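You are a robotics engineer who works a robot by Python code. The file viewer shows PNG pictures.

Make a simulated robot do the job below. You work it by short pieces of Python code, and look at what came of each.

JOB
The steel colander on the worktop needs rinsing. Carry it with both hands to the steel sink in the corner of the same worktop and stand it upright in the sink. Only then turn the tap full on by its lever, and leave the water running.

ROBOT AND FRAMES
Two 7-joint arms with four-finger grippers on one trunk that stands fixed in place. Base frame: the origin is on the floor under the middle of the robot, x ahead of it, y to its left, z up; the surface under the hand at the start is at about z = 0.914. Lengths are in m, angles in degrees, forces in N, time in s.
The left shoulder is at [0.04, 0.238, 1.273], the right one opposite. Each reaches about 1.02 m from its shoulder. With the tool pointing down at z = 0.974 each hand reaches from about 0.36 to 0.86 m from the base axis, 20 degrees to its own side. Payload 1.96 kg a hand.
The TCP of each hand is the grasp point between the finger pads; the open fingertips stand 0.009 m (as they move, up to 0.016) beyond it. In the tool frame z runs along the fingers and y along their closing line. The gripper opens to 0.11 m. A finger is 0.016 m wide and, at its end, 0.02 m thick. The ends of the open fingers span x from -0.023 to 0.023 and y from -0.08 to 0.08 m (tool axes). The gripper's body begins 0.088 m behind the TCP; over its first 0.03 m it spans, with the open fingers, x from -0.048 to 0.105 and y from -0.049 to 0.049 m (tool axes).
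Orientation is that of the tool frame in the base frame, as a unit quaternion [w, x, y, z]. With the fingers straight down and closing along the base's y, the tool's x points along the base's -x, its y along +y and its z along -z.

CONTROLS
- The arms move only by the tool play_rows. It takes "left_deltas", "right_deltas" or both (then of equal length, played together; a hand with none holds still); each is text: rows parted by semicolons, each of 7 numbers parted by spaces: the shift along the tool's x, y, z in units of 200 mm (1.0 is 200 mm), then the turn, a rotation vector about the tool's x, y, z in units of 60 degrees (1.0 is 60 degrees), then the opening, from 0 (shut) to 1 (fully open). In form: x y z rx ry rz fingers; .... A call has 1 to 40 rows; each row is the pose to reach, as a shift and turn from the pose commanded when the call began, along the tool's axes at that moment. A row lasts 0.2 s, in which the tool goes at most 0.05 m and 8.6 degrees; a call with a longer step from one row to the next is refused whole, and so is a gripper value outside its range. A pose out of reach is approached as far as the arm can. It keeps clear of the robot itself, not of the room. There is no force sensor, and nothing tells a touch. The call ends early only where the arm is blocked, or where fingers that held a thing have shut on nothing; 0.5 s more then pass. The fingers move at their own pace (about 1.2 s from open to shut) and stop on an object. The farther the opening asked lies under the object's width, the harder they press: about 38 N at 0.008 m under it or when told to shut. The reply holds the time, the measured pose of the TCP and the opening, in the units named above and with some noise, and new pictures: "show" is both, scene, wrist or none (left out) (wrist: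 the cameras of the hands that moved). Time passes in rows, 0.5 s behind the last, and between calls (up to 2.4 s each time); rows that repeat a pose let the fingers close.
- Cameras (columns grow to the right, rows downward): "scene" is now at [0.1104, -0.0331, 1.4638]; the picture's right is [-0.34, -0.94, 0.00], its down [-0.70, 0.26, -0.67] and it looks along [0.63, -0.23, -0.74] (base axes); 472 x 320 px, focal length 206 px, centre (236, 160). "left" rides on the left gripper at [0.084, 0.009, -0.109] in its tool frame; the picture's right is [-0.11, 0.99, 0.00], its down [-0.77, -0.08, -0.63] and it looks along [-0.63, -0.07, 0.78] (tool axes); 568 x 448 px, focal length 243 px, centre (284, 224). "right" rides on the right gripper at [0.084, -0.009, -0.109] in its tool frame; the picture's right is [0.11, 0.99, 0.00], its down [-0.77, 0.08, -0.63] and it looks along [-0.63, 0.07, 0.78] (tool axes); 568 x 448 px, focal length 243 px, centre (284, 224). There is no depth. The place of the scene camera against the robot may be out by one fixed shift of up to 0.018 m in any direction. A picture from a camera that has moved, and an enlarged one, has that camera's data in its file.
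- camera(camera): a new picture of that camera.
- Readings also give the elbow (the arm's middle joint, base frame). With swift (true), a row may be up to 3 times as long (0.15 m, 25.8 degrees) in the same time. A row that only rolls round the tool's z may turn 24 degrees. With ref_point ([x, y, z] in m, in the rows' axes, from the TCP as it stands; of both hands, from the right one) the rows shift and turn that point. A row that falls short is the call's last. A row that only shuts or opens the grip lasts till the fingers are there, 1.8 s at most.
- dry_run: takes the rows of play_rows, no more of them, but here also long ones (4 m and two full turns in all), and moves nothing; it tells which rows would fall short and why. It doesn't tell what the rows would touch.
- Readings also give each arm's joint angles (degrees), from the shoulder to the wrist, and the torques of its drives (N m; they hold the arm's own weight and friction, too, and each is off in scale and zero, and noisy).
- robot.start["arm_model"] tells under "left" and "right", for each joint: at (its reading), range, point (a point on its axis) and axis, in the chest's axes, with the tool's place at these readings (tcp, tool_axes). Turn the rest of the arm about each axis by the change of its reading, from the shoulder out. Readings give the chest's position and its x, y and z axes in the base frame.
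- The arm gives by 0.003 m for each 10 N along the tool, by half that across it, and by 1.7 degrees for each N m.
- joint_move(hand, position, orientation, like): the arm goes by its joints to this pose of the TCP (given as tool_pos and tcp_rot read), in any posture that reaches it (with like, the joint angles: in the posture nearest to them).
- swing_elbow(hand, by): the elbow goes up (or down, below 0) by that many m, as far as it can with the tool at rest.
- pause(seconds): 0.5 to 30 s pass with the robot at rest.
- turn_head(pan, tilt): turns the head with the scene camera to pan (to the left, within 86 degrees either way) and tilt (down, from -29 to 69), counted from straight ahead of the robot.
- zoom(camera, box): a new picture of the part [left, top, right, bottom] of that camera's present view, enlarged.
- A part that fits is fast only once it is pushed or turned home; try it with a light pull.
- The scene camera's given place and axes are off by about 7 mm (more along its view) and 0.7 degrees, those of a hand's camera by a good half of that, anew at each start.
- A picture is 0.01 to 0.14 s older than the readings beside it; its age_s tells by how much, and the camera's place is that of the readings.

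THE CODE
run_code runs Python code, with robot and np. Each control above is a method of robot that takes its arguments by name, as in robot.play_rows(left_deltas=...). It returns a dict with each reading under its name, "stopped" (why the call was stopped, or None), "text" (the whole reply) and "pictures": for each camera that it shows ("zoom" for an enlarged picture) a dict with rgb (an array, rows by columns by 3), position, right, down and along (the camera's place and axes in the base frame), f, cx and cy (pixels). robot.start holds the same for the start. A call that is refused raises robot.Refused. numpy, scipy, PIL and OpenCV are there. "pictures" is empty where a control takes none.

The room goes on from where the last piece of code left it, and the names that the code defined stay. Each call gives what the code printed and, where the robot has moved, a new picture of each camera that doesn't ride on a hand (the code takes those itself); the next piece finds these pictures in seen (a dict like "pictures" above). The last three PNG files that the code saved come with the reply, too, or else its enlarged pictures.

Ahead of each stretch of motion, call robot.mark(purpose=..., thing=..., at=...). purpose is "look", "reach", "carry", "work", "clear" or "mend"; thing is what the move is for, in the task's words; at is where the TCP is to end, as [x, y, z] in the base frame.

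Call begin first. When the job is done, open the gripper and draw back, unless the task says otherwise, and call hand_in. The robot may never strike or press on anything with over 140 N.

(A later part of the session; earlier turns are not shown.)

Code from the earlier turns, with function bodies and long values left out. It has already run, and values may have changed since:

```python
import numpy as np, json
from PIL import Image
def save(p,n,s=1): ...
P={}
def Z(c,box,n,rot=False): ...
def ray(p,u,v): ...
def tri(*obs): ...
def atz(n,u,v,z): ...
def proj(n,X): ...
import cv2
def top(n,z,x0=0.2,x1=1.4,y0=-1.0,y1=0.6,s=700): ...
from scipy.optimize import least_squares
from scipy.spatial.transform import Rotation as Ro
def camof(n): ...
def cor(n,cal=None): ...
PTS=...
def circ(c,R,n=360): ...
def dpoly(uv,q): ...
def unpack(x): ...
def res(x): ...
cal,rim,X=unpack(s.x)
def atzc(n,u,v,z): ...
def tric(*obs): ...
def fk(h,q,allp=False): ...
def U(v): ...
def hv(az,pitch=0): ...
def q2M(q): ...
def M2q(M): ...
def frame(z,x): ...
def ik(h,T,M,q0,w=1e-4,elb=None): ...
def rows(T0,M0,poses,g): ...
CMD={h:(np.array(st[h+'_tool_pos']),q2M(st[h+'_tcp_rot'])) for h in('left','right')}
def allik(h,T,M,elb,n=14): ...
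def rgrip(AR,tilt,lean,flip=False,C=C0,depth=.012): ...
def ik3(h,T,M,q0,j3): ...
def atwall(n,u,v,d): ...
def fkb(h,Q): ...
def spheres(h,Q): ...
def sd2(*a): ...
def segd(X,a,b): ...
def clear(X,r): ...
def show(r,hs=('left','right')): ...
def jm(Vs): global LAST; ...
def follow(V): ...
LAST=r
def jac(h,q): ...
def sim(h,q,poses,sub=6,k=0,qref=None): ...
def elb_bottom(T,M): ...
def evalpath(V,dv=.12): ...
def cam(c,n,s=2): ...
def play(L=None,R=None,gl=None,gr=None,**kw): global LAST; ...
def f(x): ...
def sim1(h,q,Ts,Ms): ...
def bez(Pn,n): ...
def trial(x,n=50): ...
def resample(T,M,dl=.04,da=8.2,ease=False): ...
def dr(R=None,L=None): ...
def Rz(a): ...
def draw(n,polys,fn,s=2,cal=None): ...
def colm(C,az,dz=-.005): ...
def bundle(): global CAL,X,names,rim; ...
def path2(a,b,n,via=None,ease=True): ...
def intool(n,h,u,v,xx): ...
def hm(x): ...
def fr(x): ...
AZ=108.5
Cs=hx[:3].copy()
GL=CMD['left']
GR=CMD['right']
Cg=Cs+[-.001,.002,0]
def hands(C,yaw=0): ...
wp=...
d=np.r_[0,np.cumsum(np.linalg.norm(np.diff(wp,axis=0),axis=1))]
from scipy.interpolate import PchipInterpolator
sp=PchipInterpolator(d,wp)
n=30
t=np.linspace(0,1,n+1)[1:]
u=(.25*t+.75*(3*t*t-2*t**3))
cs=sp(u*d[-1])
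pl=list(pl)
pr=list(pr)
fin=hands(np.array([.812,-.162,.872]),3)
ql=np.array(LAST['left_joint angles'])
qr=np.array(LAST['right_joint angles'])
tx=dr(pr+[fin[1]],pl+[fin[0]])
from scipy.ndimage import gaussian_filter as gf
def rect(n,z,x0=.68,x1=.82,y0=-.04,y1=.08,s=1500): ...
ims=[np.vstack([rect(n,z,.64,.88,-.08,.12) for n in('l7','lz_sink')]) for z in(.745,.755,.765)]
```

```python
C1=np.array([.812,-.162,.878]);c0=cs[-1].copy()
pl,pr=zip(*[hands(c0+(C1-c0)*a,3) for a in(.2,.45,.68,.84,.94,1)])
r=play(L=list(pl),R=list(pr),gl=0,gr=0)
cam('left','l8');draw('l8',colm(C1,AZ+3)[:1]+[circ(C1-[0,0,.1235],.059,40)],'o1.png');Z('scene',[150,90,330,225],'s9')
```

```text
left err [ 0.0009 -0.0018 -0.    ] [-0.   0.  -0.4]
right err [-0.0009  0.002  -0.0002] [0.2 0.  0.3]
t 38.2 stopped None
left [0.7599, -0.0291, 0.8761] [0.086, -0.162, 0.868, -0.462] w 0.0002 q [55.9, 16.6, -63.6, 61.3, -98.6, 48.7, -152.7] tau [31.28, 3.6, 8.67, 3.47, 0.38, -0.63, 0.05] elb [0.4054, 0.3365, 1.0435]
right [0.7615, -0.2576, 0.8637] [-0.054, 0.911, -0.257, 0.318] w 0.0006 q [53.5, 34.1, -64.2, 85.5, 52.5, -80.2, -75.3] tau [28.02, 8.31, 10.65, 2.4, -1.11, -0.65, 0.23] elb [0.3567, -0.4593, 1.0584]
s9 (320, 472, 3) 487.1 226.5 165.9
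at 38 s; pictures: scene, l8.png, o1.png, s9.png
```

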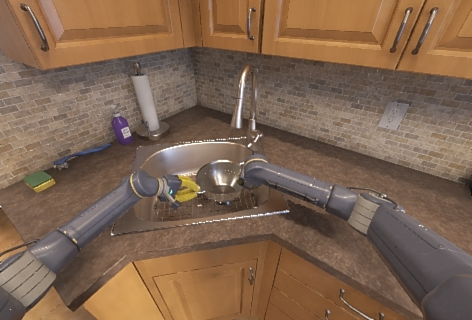

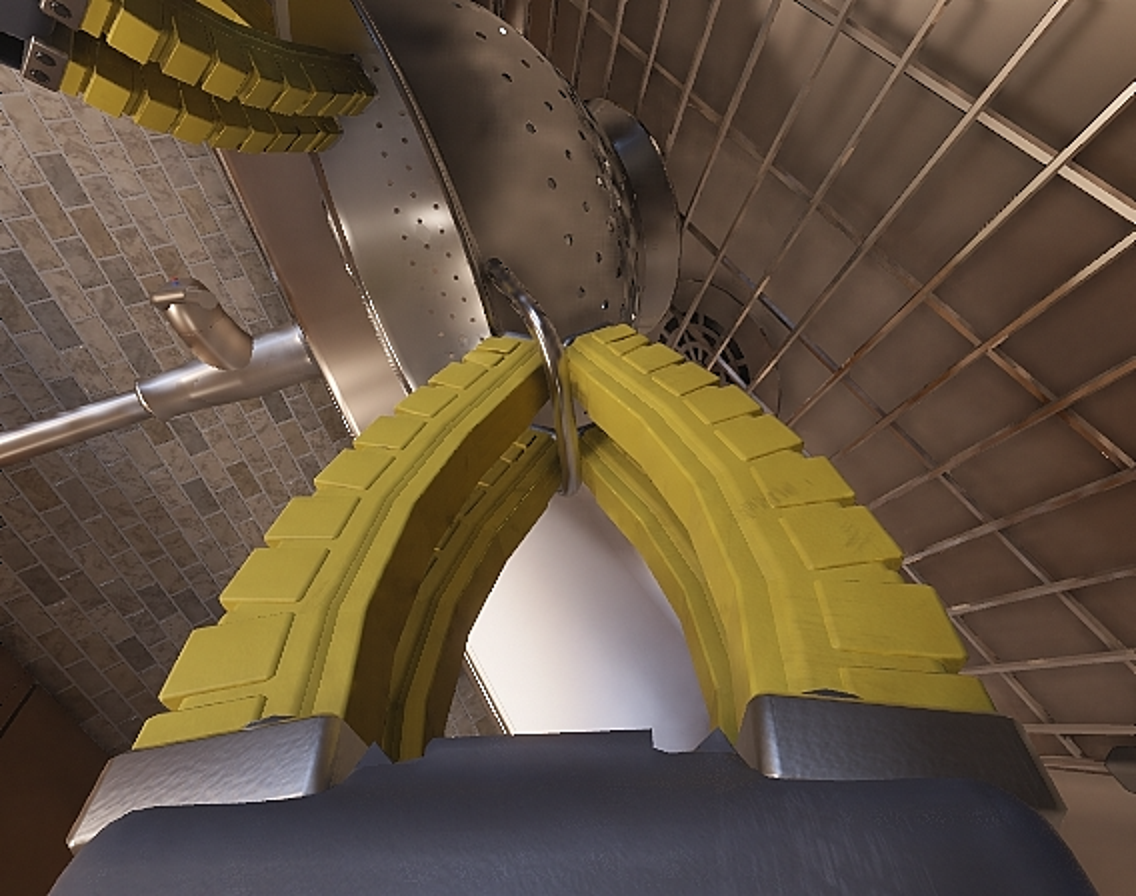

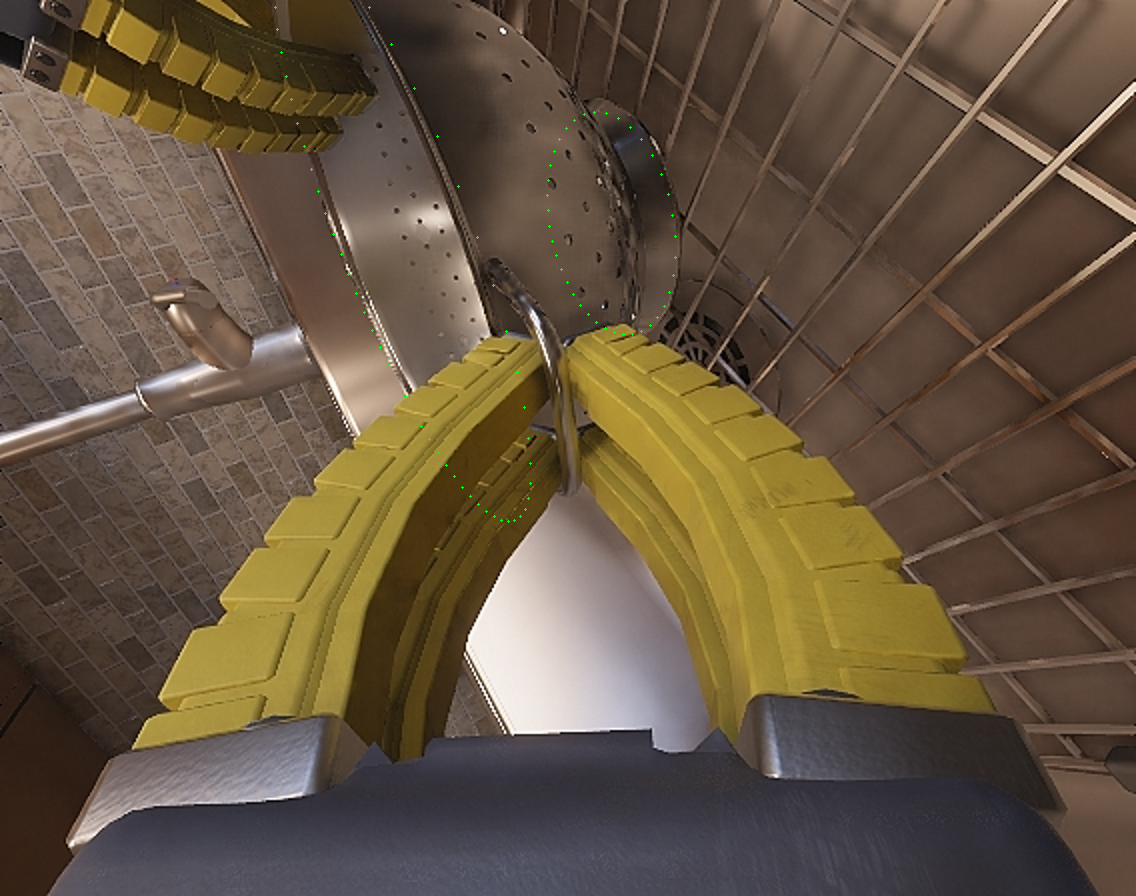

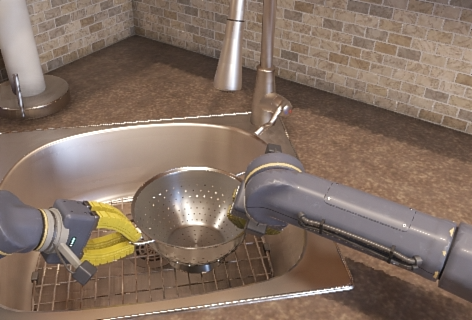

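```python
Z('left',[60,125,165,215],'l8_lever')
PTS['red']+=[('l2_lever',147,126),('l7_lever',179,95)];PTS['blue']+=[('l2_lever',171,156),('l7_lever',183,106)]
PTS['tip']+=[('l2_lever',459,354),('l7_lever',278,142)];PTS['knee']+=[('l2_lever',311,247)]
PTS['drain']+=[('l7',365.5,179)];PTS['bumpR']+=[('r7',342,170.5)]
PTS['k2']=[('l2_lever',385,318),('r1_lever',450,60),('s2_lever',208,254)]
PTS['bend']=[('l2_lever',160,236),('r1_lever',232,243),('s2_lever',272,145),('l7_lever',143,143)]
bundle()
SE=[('l7_lever',u,v) for u,v in [(187,232),(215,230),(245,217),(272,201),(292,183)]]+[('lz_lever',u,v) for u,v in [(251,232),(257,270),(253,310),(238,343),(218,360)]]+[('r1_lever',u,v) for u,v in [(90,262),(103,295),(130,311),(165,307),(193,286)]]+[('l2_lever',u,v) for u,v in [(95,235),(118,264),(155,275),(188,267)]]
def cir3(c,a,R,n=90):
    e1=U(np.cross(a,[0,0,1]));e2=np.cross(a,e1);t=np.linspace(0,2*np.pi,n)[:,None];return c+R*(np.cos(t)*e1+np.sin(t)*e2)
def fs(x):
    Cc=cir3(x[:3],hv(x[3],-x[4]),x[5]);return [dpoly(proj(cor(n),Cc),np.array([u,v]))/P[n]['f']/.002 for n,u,v in SE]
s=least_squares(fs,[.96,-.37,.985,195,15,.02],x_scale=[.01,.01,.01,5,5,.01]);print(s.cost,s.x.round(4));HC=s.x[:3];HA=hv(s.x[3],-s.x[4])
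for k in('bend','knee','k2','tip','red','blue'):
    v=X[k]-HC;print(k,(v@HA).round(4),(v-HA*(v@HA)).round(4))
pol=[cir3(HC,HA,s.x[5],40),HC+HA*np.linspace(-.05,.06,23)[:,None],np.array([X[k] for k in('bend','knee','k2','tip')])]
draw('l7_lever',pol,'o1.png');draw('lz_lever',pol,'o2.png');draw('l2_lever',pol,'o3.png')
```

```text
l8_lever (448, 568, 3) 1208.5 1137.7 492.8
60.6 209 {'S': (array([-0.0031,  0.0037, -0.0008]), array([-0.32, -0.15, -0.82])), 'L': (array([-0.0015,  0.0044,  0.0009]), array([ 0.32,  0.39, -0.25])), 'R': (array([-0.0027,  0.0036,  0.0067]), array([ 0.11, -0.04, -0.04]))}
[ 0.6782 -0.6554  1.0387  0.1197]
{'red': [0.9251, -0.3876, 0.9824], 'blue': [0.9225, -0.3777, 0.9824], 'tip': [0.89, -0.3035, 0.9625], 'knee': [0.9089, -0.3405, 0.9707], 'drain': [0.8589, -0.0769, 0.7381], 'foot': [0.9014, -0.238, 0.7399], 'bumpR': [0.7848, -0.3007, 0.7516], 'bumpL': [0.8201, 0.154, 0.756], 'cFL': [0.5799, 0.2386, 0.9178], 'cFR': [0.5249, -0.335, 0.9168], 'cntR': [0.4653, -0.2438, 0.9138], 'cntL': [0.5042, 0.1853, 0.913], 'ring': [0.8774, -0.2528, 1.2022], 'k2': [0.8938, -0.318, 0.9711], 'bend': [0.922, -0.3639, 0.9969]}
1.3553177003644967 [ 9.599000e-01 -3.726000e-01  9.811000e-01  2.074617e+02  1.175670e+01
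  1.980000e-02]
bend 0.0322 [-0.0099  0.0233  0.0092]
knee 0.0277 [-0.027   0.0446 -0.0161]
k2 0.0308 [-0.0395  0.0685 -0.0163]
tip 0.0257 [-0.0476  0.0808 -0.0239]
red 0.0373 [-0.0024  0.0018 -0.0063]
blue 0.035 [-0.007   0.0108 -0.0058]
at 38 s; pictures: o1.png, o2.png, o3.png
```

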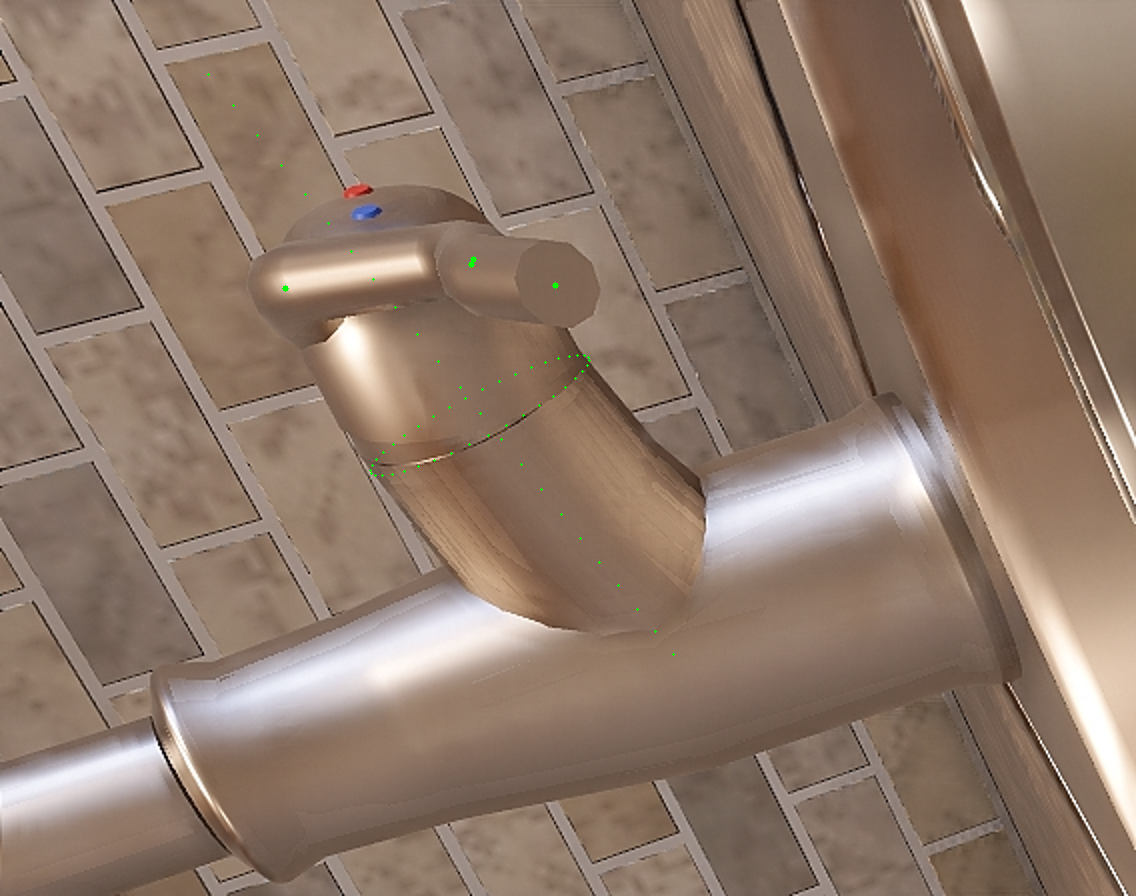

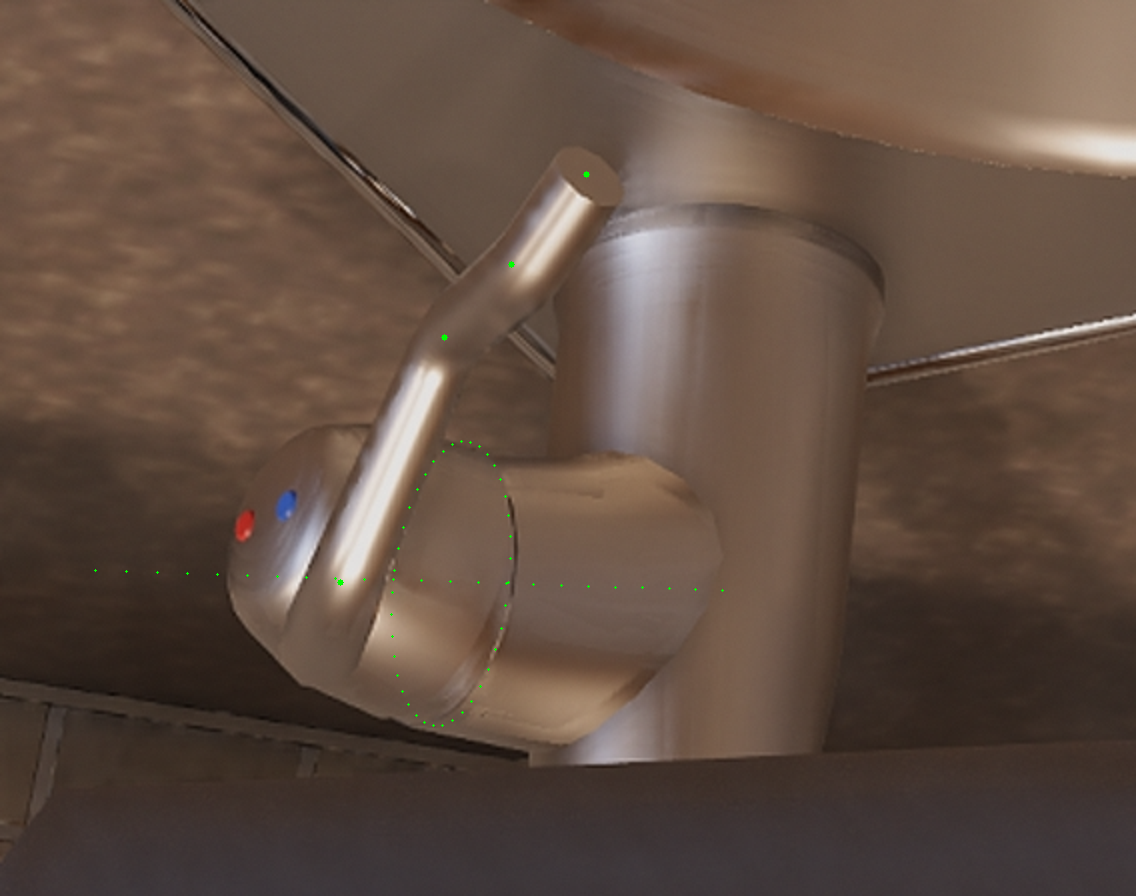

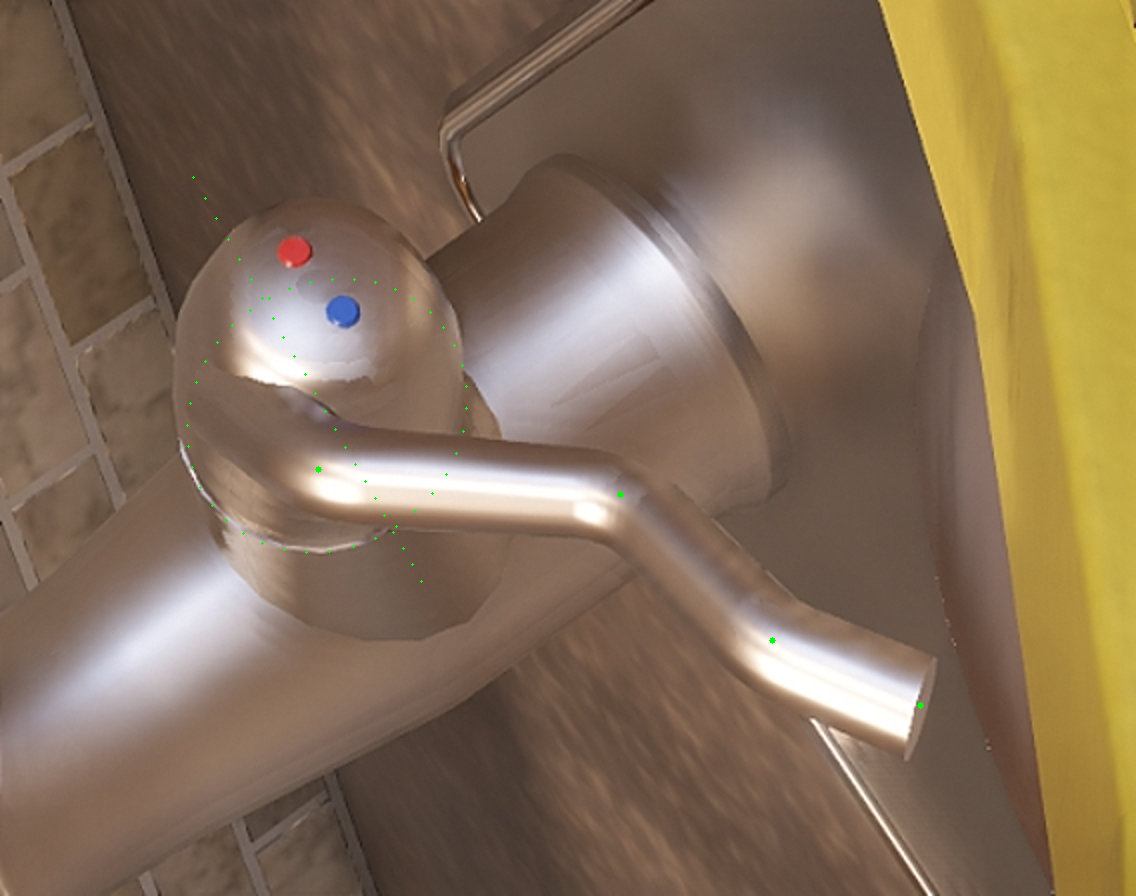

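```python
HA=hv(197,-11.5);rod=U(X['tip']-X['knee'])
Gp=(X['tip']+X['knee'])/2*.5+X['k2']*.5
MV=frame(hv(21,29),-rod);TV=Gp+MV[:,2]*.004;TVp=TV-MV[:,2]*.05;print(TV,MV.T.round(2))
TRr,MRr=CMD['right'];TLr,MLr=CMD['left']
a=(TRr-MRr[:,2]*.055,MRr);pr=path2(CMD['right'],a,3,ease=False)
print(np.degrees(Ro.from_matrix(MV@MRr.T).magnitude()))
pr2=path2(a,(TVp,MV),14,via=[.70,-.30,1.02],ease=False);pr+=pr2
b=(TLr-MLr[:,2]*.05,MLr);pl=path2(CMD['left'],b,3,ease=False)+path2(b,(np.array([.62,.10,1.08]),Rz(14)@MLr),14,via=[.72,.07,.98],ease=False)
qr=np.array(LAST['right_joint angles']);ql=np.array(LAST['left_joint angles'])
def arc(a,G=None):
    G=G or (TV,MV);R=Ro.from_rotvec(-HA*np.radians(a)).as_matrix();return HC+R@(G[0]-HC),R@G[1]
ex=[arc(a) for a in range(0,110,15)]
Q=sim('right',qr,pr+ex,sub=3);X_,r_,_=spheres('right',Q)
print((segd(X_,[.847,-.232,1.1],[.89,-.26,1.25])-.026-r_).min(1).round(3),(X_[...,2]-r_).min(1).round(3));print(*np.c_[Q.round(),X_[:,1].round(2)][-9:].tolist(),sep='\n')
Ql=sim('left',ql,pl,sub=3);print(Ql[-1].round(),fkb('left',Ql)[2][3][:,2].min())
print(dr(pr+ex,pl+[pl[-1]]*len(ex)))
```

```text
[ 0.89985562 -0.3187388   0.96688745] [[ 0.45 -0.87  0.19]
 [-0.36 -0.38 -0.85]
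 [ 0.82  0.31 -0.48]]
45.39238462757189
[0.087 0.087 0.089 0.096 0.104 0.099 0.086 0.074 0.062 0.051 0.041 0.032
 0.026 0.023 0.025 0.032 0.045 0.059 0.053 0.054 0.06  0.069 0.054 0.048
 0.055] [0.832 0.846 0.861 0.872 0.883 0.892 0.9   0.906 0.912 0.915 0.918 0.919
 0.919 0.918 0.915 0.911 0.906 0.881 0.898 0.918 0.942 0.967 0.957 0.948
 0.941]
[54.0, 39.0, -47.0, 72.0, 70.0, -41.0, -93.0, 0.34, -0.5, 1.08]
[57.0, 33.0, -49.0, 59.0, 74.0, -37.0, -104.0, 0.37, -0.46, 1.08]
[57.0, 32.0, -45.0, 57.0, 85.0, -40.0, -100.0, 0.38, -0.45, 1.08]
[58.0, 31.0, -42.0, 54.0, 95.0, -42.0, -96.0, 0.38, -0.45, 1.09]
[58.0, 30.0, -38.0, 50.0, 104.0, -44.0, -92.0, 0.39, -0.44, 1.09]
[59.0, 29.0, -34.0, 46.0, 112.0, -47.0, -87.0, 0.39, -0.44, 1.09]
[60.0, 28.0, -30.0, 41.0, 119.0, -49.0, -82.0, 0.4, -0.43, 1.1]
[61.0, 26.0, -26.0, 34.0, 126.0, -51.0, -78.0, 0.41, -0.42, 1.1]
[62.0, 25.0, -23.0, 28.0, 132.0, -52.0, -73.0, 0.41, -0.41, 1.11]
[  60.   46.  -60.  117. -130.   59.  -95.] 1.0456076155460814
every row is in reach
at 38 s; pictures: scene
```

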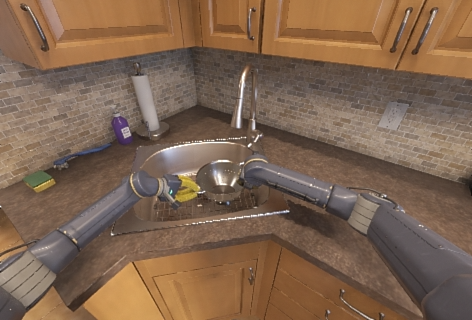

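```python
robot.mark(purpose='clear',thing='steel colander',at=[float(v) for v in a[0].round(3)])
r=play(L=[CMD['left']]+pl[:3],R=[CMD['right']]+pr[:3],gl=.35,gr=.35)
if not r['stopped']:
    robot.mark(purpose='reach',thing='tap lever',at=[float(v) for v in TV.round(3)])
    pr2=path2(a,(TVp,MV),10,via=[.70,-.325,1.015],ease=False)
    pl2=path2(b,(np.array([.62,.10,1.08]),Rz(14)@MLr),10,via=[.72,.07,.98],ease=False)
    r=play(L=pl2,R=pr2,gl=np.linspace(.35,.8,10),gr=.35)
cam('right','r9');Z('scene',[150,60,330,225],'s10');draw('r9',pol,'o1.png');cam('left','l9');
```

```text
left err [ 0.0025  0.0012 -0.0005] [ 0.1 -0.1 -0.2]
right err [ 0.0006 -0.0018  0.0019] [-0.  -0.1  0.1]
t 40.1 stopped None
left [0.7463, 0.0125, 0.9036] [0.088, -0.163, 0.868, -0.461] w 0.04 q [55.8, 23.1, -62.6, 70.3, -100.9, 50.7, -148.2] tau [31.15, 1.39, 9.54, 4.02, 0.8, -0.41, 0.0] elb [0.3952, 0.3841, 1.0491]
right [0.7296, -0.2575, 0.9093] [-0.052, 0.91, -0.258, 0.32] w 0.0399 q [54.3, 37.7, -63.1, 95.7, 57.1, -89.2, -69.1] tau [27.95, 5.24, 11.21, 3.98, -0.6, -0.07, 0.05] elb [0.3475, -0.4835, 1.0709]
left err [0.0032 0.001  0.0013] [ 0.  0. -0.]
right err [0.0025 0.0004 0.0002] [-0.1  0.1 -0.1]
t 42.7 stopped None
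left [0.6232, 0.101, 1.0813] [0.143, -0.269, 0.841, -0.447] w 0.0885 q [59.9, 45.9, -59.4, 116.6, -130.2, 58.9, -95.0] tau [24.26, 4.09, 10.47, 1.1, 0.14, -1.01, -0.08] elb [0.3322, 0.5358, 1.125]
right [0.8615, -0.334, 0.9913] [-0.382, 0.76, -0.407, 0.332] w 0.0399 q [54.3, 39.3, -48.4, 71.6, 70.1, -40.8, -92.9] tau [29.52, 8.59, 10.83, 5.45, 0.01, 0.77, 0.13] elb [0.344, -0.5048, 1.0822]
s10 (320, 472, 3) 398.6 228.2 193.9
at 43 s; pictures: scene, s10.png, o1.png, l9.png
```

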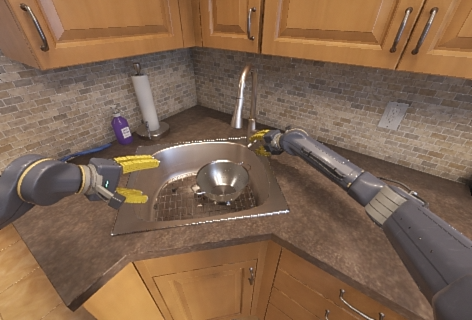

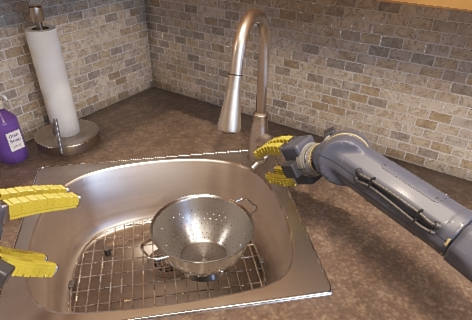

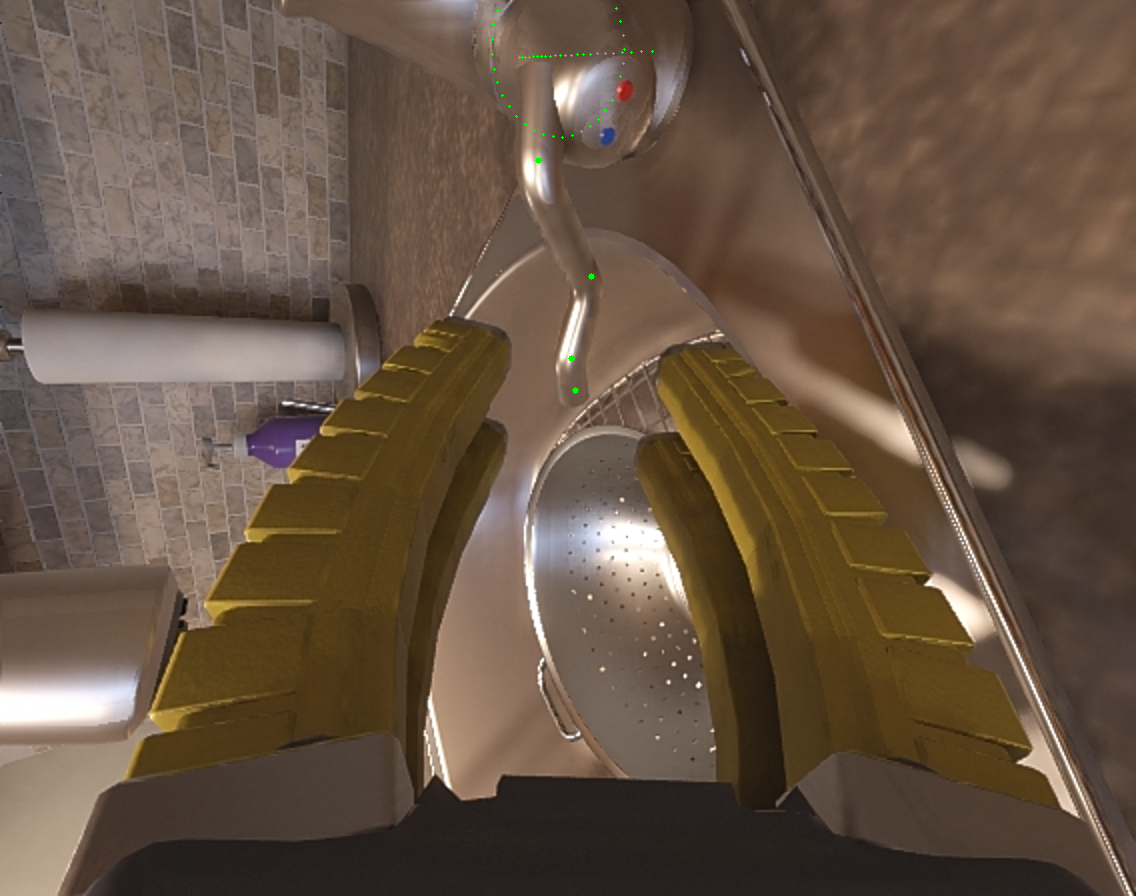

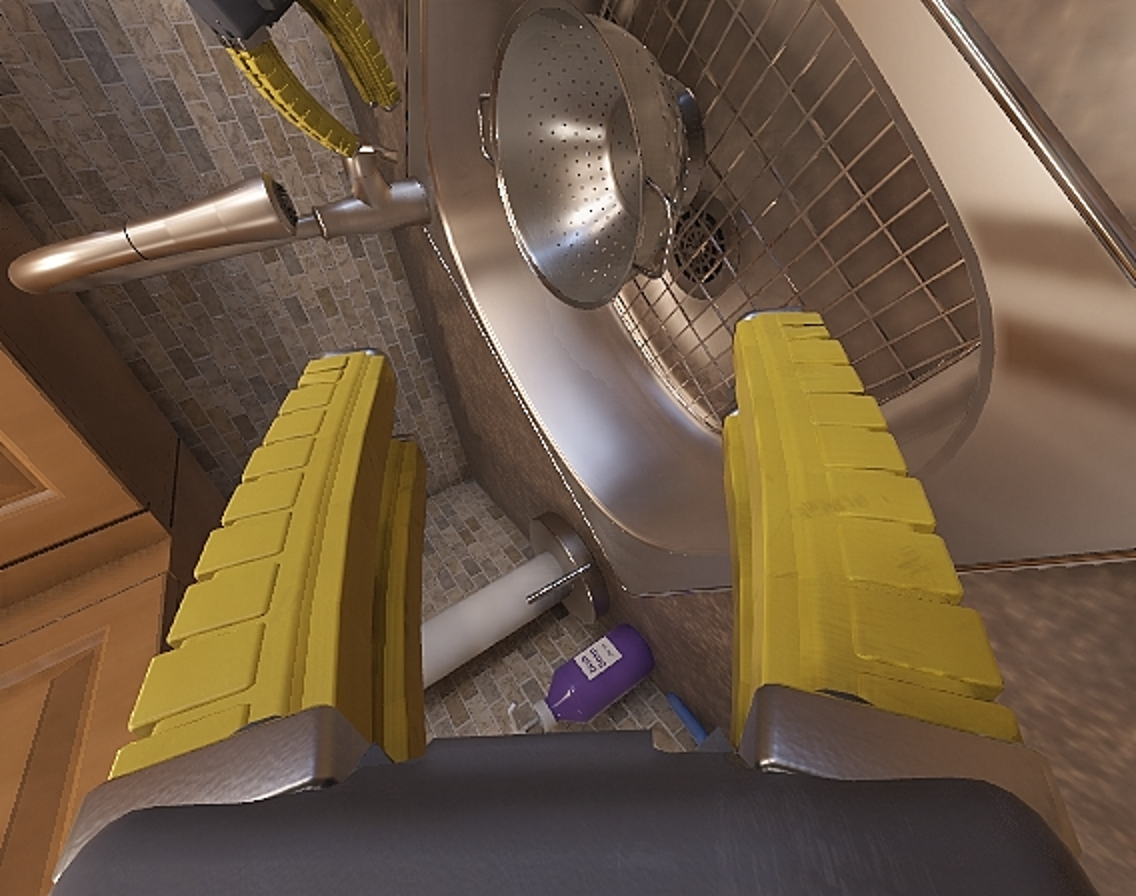

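```python
r=play(R=path2(CMD['right'],(TV,MV),4)+[(TV,MV)],gr=[.33,.3,.27,.25,.06])
cam('right','r10',1)
robot.mark(purpose='work',thing='tap lever',at=[float(v) for v in arc(7)[0].round(3)])
r=play(R=[arc(2),arc(4.5),arc(7)],gr=.06)
cam('right','r11',1)
Image.fromarray(np.hstack([P['r10']['rgb'][:300,150:430],P['r11']['rgb'][:300,150:430]]).astype(np.uint8)).resize((1400,750),Image.BICUBIC).save('cmp.png')
Z('scene',[195,95,295,205],'s11');Z('left',[110,20,260,140],'l11')
```

```text
right err [-0.002  -0.0001  0.    ] [0.1 0.1 0.1]
t 44.6 stopped None
right [0.8979, -0.3188, 0.9669] [-0.384, 0.76, -0.406, 0.331] w 0.0086 q [57.1, 32.8, -49.5, 58.9, 74.9, -36.9, -103.9] tau [32.54, 6.66, 8.84, 5.6, 0.12, 0.81, 0.1] elb [0.3749, -0.4556, 1.0801]
right err [-0.0012 -0.0007 -0.0021] [-0.5  0.3  0.2]
t 45.8 stopped None
right [0.8996, -0.3168, 0.9732] [-0.412, 0.741, -0.439, 0.299] w 0.0093 q [57.3, 32.6, -48.2, 58.2, 79.7, -38.2, -102.0] tau [37.61, 4.73, 11.28, 8.63, 0.87, 1.91, 0.19] elb [0.3771, -0.4576, 1.0807]
s11 (320, 472, 3) 597.9 209.8 189.1
l11 (448, 568, 3) 906.4 653.6 761.6
at 47 s; pictures: scene, cmp.png, s11.png, l11.png
```

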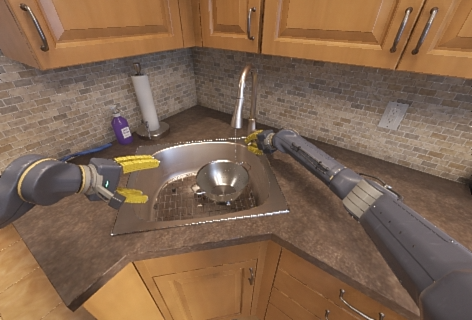

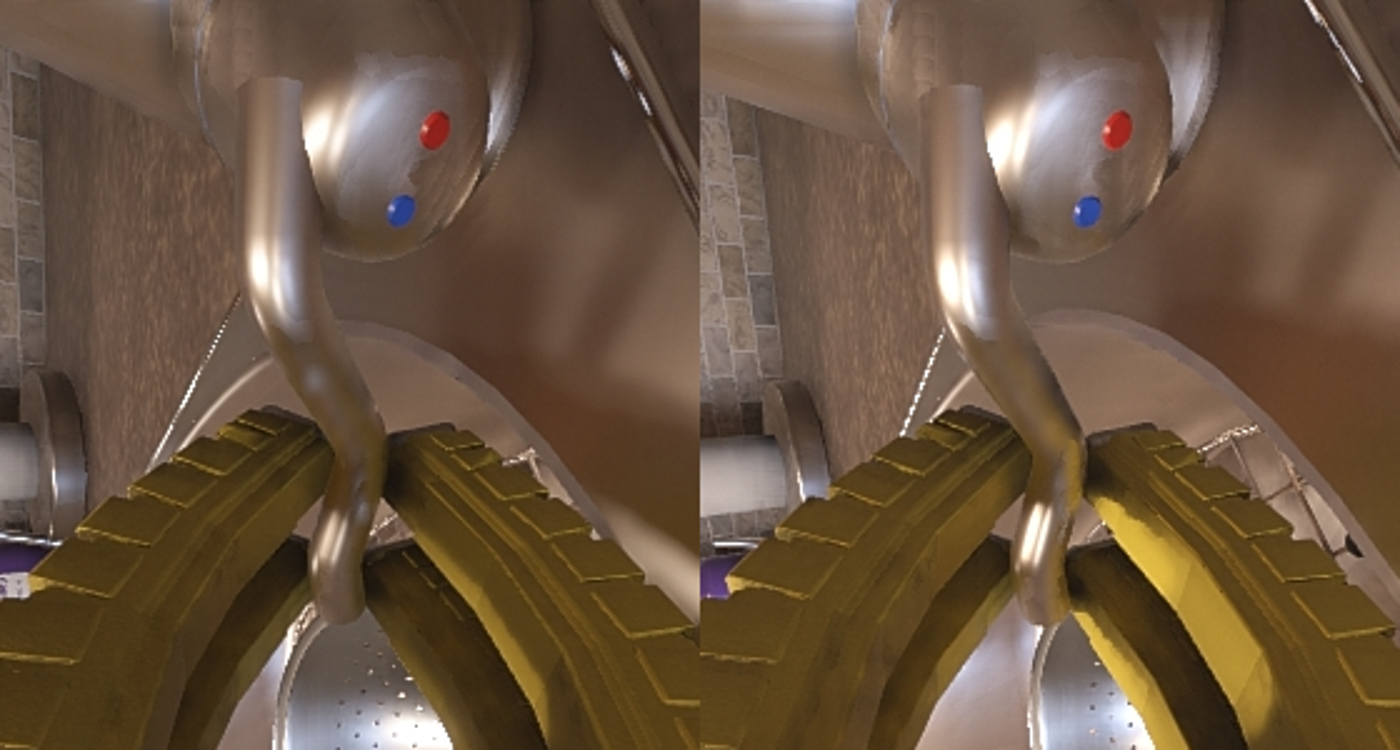

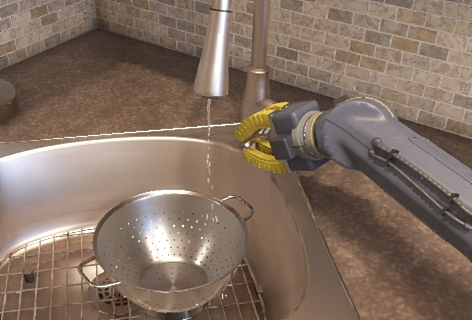

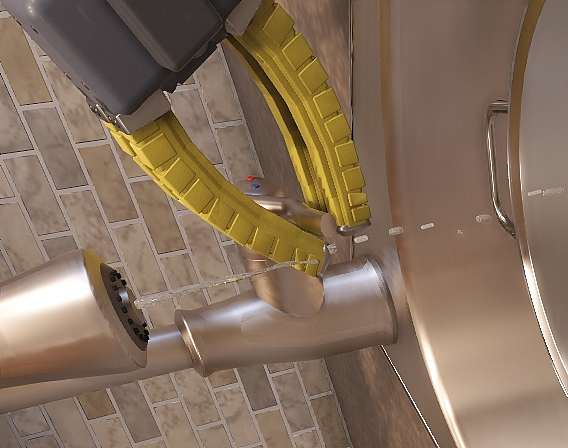

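```python
ang=7
def lag():
    T,M=CMD['right'];tg=U(np.cross(-HA,T-HC));return float((T-np.array(LAST['right_tool_pos']))@tg)
def turn(to,step=7):
    global ang
    while ang<to-.01:
        a1=min(ang+step,to);r=play(R=[arc((ang+a1)/2),arc(a1)],gr=.06);ang=a1;print('ANG',ang,'lag',round(lag(),4))
        if r['stopped'] or lag()>.0036 or np.linalg.norm(np.array(r['right_tool_pos'])-CMD['right'][0])>.005:break
robot.mark(purpose='work',thing='tap lever',at=[float(v) for v in arc(45)[0].round(3)])
turn(28)
def look(n):
    cam('right',n,1)
    Image.fromarray(np.hstack([P['r11']['rgb'][:300,150:430],P[n]['rgb'][:300,150:430]]).astype(np.uint8)).resize((1400,750),Image.BICUBIC).save('cmp.png')
    Z('scene',[195,95,295,205],'s'+n);Z('left',[110,20,260,140],'l'+n)
look('r12')
```

```text
right err [-0.0014 -0.0018 -0.0032] [-0.3  0.2  0. ]
t 47.6 stopped None
right [0.9008, -0.3163, 0.9807] [-0.443, 0.714, -0.473, 0.266] w 0.0093 q [57.4, 32.4, -46.6, 57.4, 84.2, -39.0, -100.0] tau [36.5, 4.87, 10.86, 8.62, 0.86, 1.83, 0.11] elb [0.3788, -0.4571, 1.0835]
ANG 14 lag 0.0036
sr12 (320, 472, 3) 597.9 209.8 189.1
lr12 (448, 568, 3) 906.4 653.6 761.6
at 49 s; pictures: scene, cmp.png, sr12.png, lr12.png
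```

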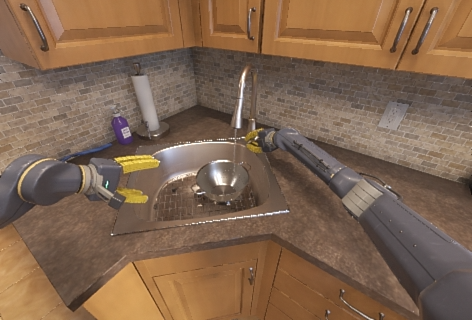

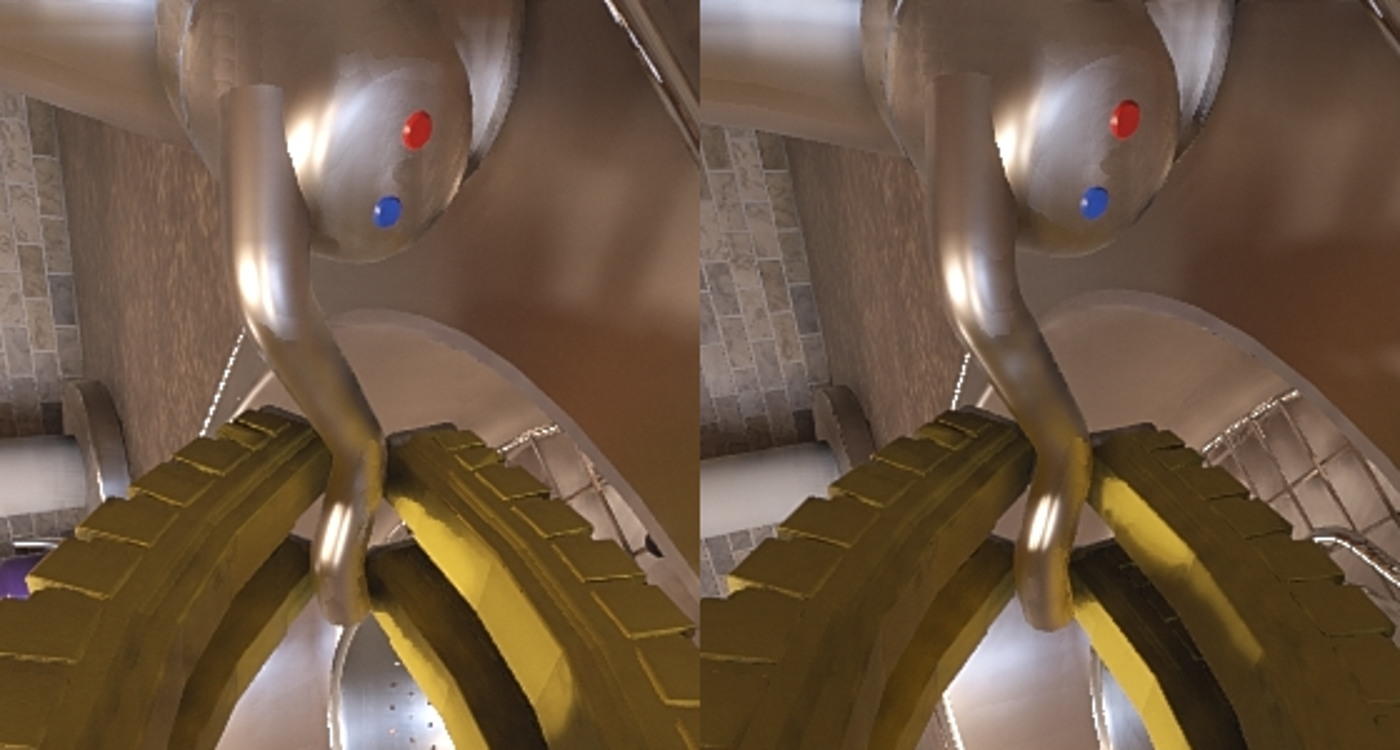

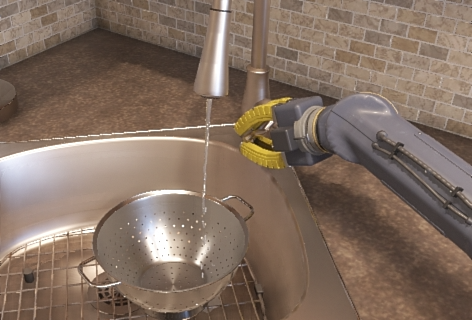

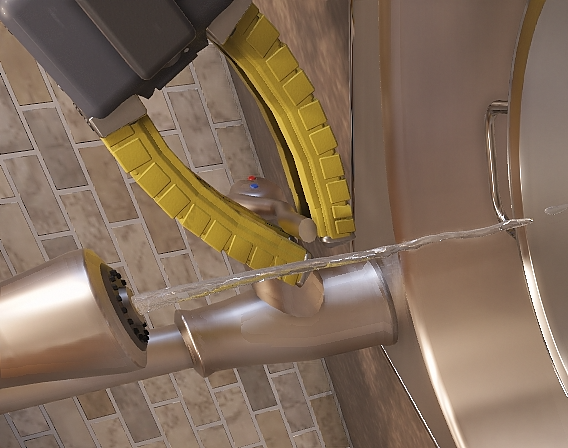

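```python
def turn(to,step=8):
    global ang
    while ang<to-.01:
        t0=np.array(LAST['right_joint torques'])
        a1=min(ang+step,to);r=play(R=[arc((ang+a1)/2),arc(a1)],gr=.06);ang=a1;print('ANG',ang,'lag',round(lag(),4))
        dt=np.array(r['right_joint torques'])-t0
        if r['stopped'] or np.linalg.norm(np.array(r['right_tool_pos'])-CMD['right'][0])>.006 or np.linalg.norm(dt)>5.5:break
turn(46);look('r13')
```

```text
right err [-0.002  -0.0002 -0.0019] [-0.4 -0.1 -0.1]
t 51.8 stopped None
right [0.9021, -0.3142, 0.9919] [-0.476, 0.681, -0.507, 0.229] w 0.0093 q [57.5, 32.0, -44.7, 56.4, 89.0, -39.9, -97.6] tau [37.94, 5.9, 10.95, 8.92, 0.87, 2.02, 0.16] elb [0.377, -0.4511, 1.0823]
ANG 22 lag 0.0023
right err [-0.0006  0.0028 -0.0003] [ 0.1 -0.3  0.2]
t 52.7 stopped None
right [0.9059, -0.312, 1.0034] [-0.51, 0.645, -0.538, 0.186] w 0.0093 q [57.7, 31.3, -42.3, 54.5, 94.9, -41.4, -96.3] tau [36.65, 8.23, 10.1, 7.87, 0.74, 1.8, 0.18] elb [0.3836, -0.4481, 1.0845]
ANG 30 lag 0.0008
right err [ 0.0008  0.0004 -0.0017] [-0.3 -0.1  0.1]
t 53.5 stopped None
right [0.9099, -0.3165, 1.0115] [-0.534, 0.608, -0.569, 0.146] w 0.0096 q [58.1, 30.7, -40.3, 52.5, 99.4, -42.8, -93.7] tau [38.13, 9.18, 10.5, 7.44, 0.82, 1.79, 0.21] elb [0.3836, -0.4466, 1.0894]
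ANG 38 lag 0.0015
right err [-0.0005  0.0007 -0.0002] [-0.  -0.3  0.1]
t 54.3 stopped None
right [0.9116, -0.3196, 1.0221] [0.562, -0.565, 0.596, -0.103] w 0.0093 q [58.4, 29.8, -37.5, 49.8, 104.6, -44.4, -92.3] tau [37.62, 8.35, 9.63, 7.72, 0.94, 1.65, 0.16] elb [0.3898, -0.4406, 1.0891]
ANG 46 lag 0.0006
sr13 (320, 472, 3) 597.9 209.8 189.1
lr13 (448, 568, 3) 906.4 653.6 761.6
at 55 s; pictures: scene, cmp.png, sr13.png, lr13.png
```

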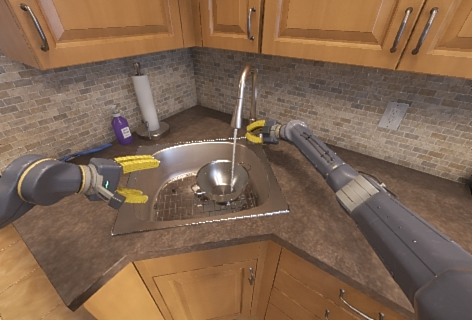

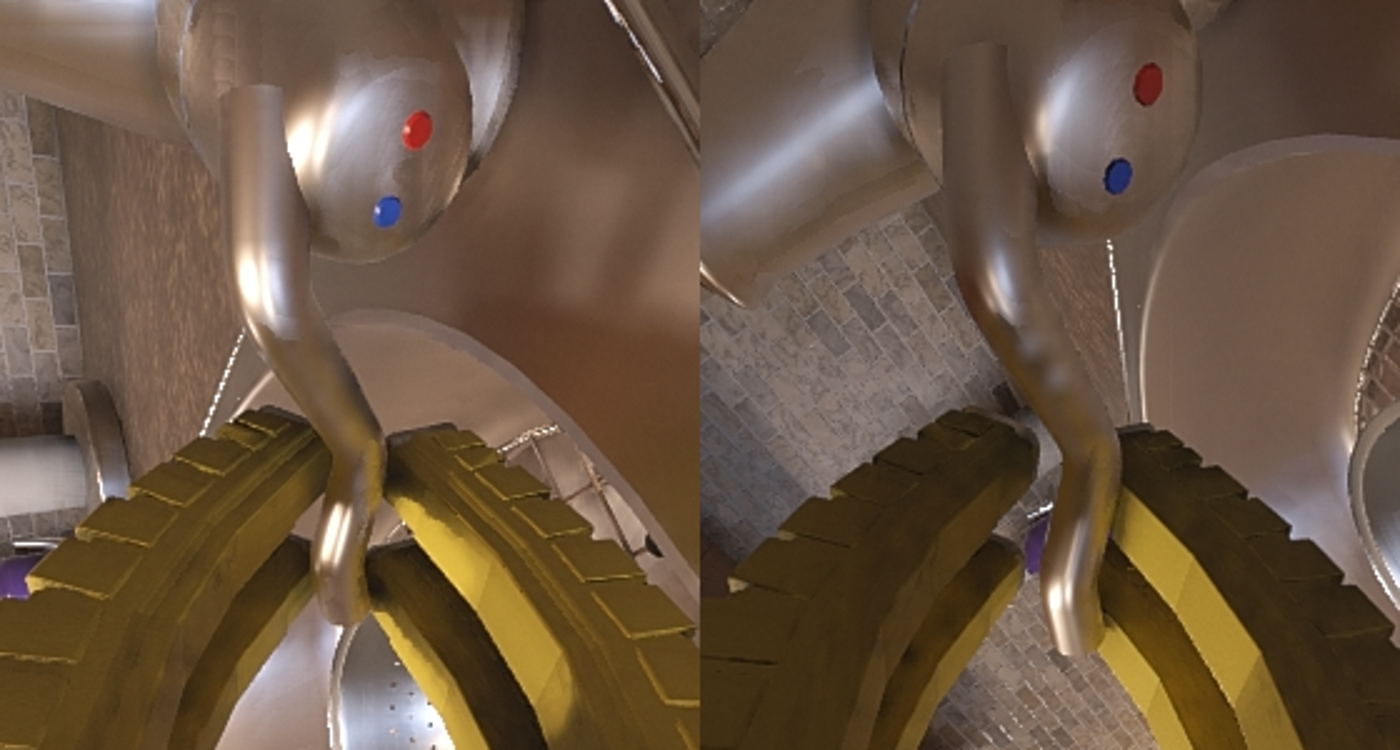

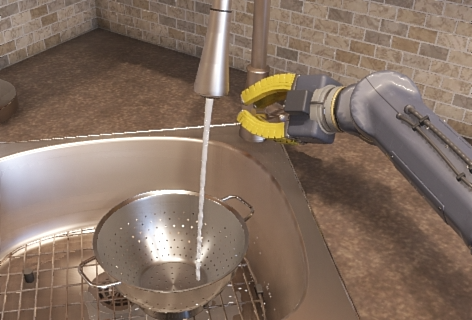

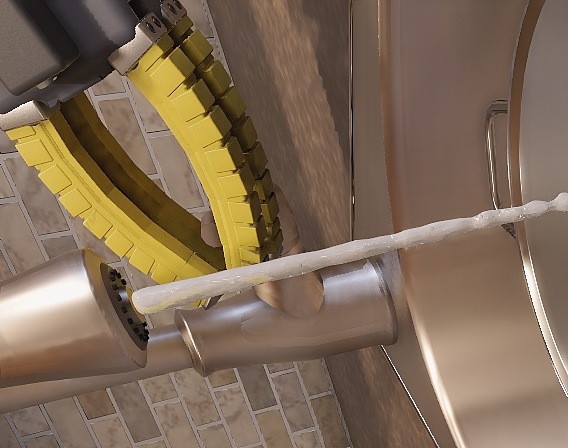

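```python
def dots(n):
    a=np.asarray(P[n]['rgb']).astype(int)[:150];o=[]
    for m in((a[...,0]>a[...,1]*2.5+20)&(a[...,0]>a[...,2]*2.5+20),(a[...,2]>a[...,0]*1.7+15)&(a[...,2]>a[...,1]*1.2)):
        v,u=np.nonzero(m);o.append((u.mean()+.5,v.mean()+.5))
    return o
A0=hv(196,0);D0=(X['red']+X['blue'])/2;e1=hv(106)
def levang(n):
    pts=[]
    for u,v in dots(n):
        o,d=ray(cor(n),u,v);pts.append(o+d*((D0-o)@A0)/(d@A0))
    w=pts[1]-pts[0];return ((pts[0]+pts[1])/2).round(4),np.degrees(np.arctan2(w[2],w@e1)).round(1)
for n in('r9','r10','r11','r12','r13'):print(n,levang(n))
def levpts(a,A=A0):
    R=Ro.from_rotvec(-A*np.radians(a)).as_matrix();return np.array([D0+R@(X[k]-D0) for k in('bend','knee','k2','tip')])
draw('r13',[levpts(40)],'o1.png');draw('r10',[levpts(0)],'o2.png')
```

```text
r9 (array([ 0.9231, -0.3801,  0.9817]), np.float64(1.1))
r10 (array([ 0.9231, -0.38  ,  0.981 ]), np.float64(0.7))
r11 (array([ 0.9227, -0.3788,  0.9812]), np.float64(5.2))
r12 (array([ 0.9231, -0.38  ,  0.9819]), np.float64(13.1))
r13 (array([ 0.9231, -0.3801,  0.9828]), np.float64(44.2))
at 55 s; pictures: o1.png, o2.png
```

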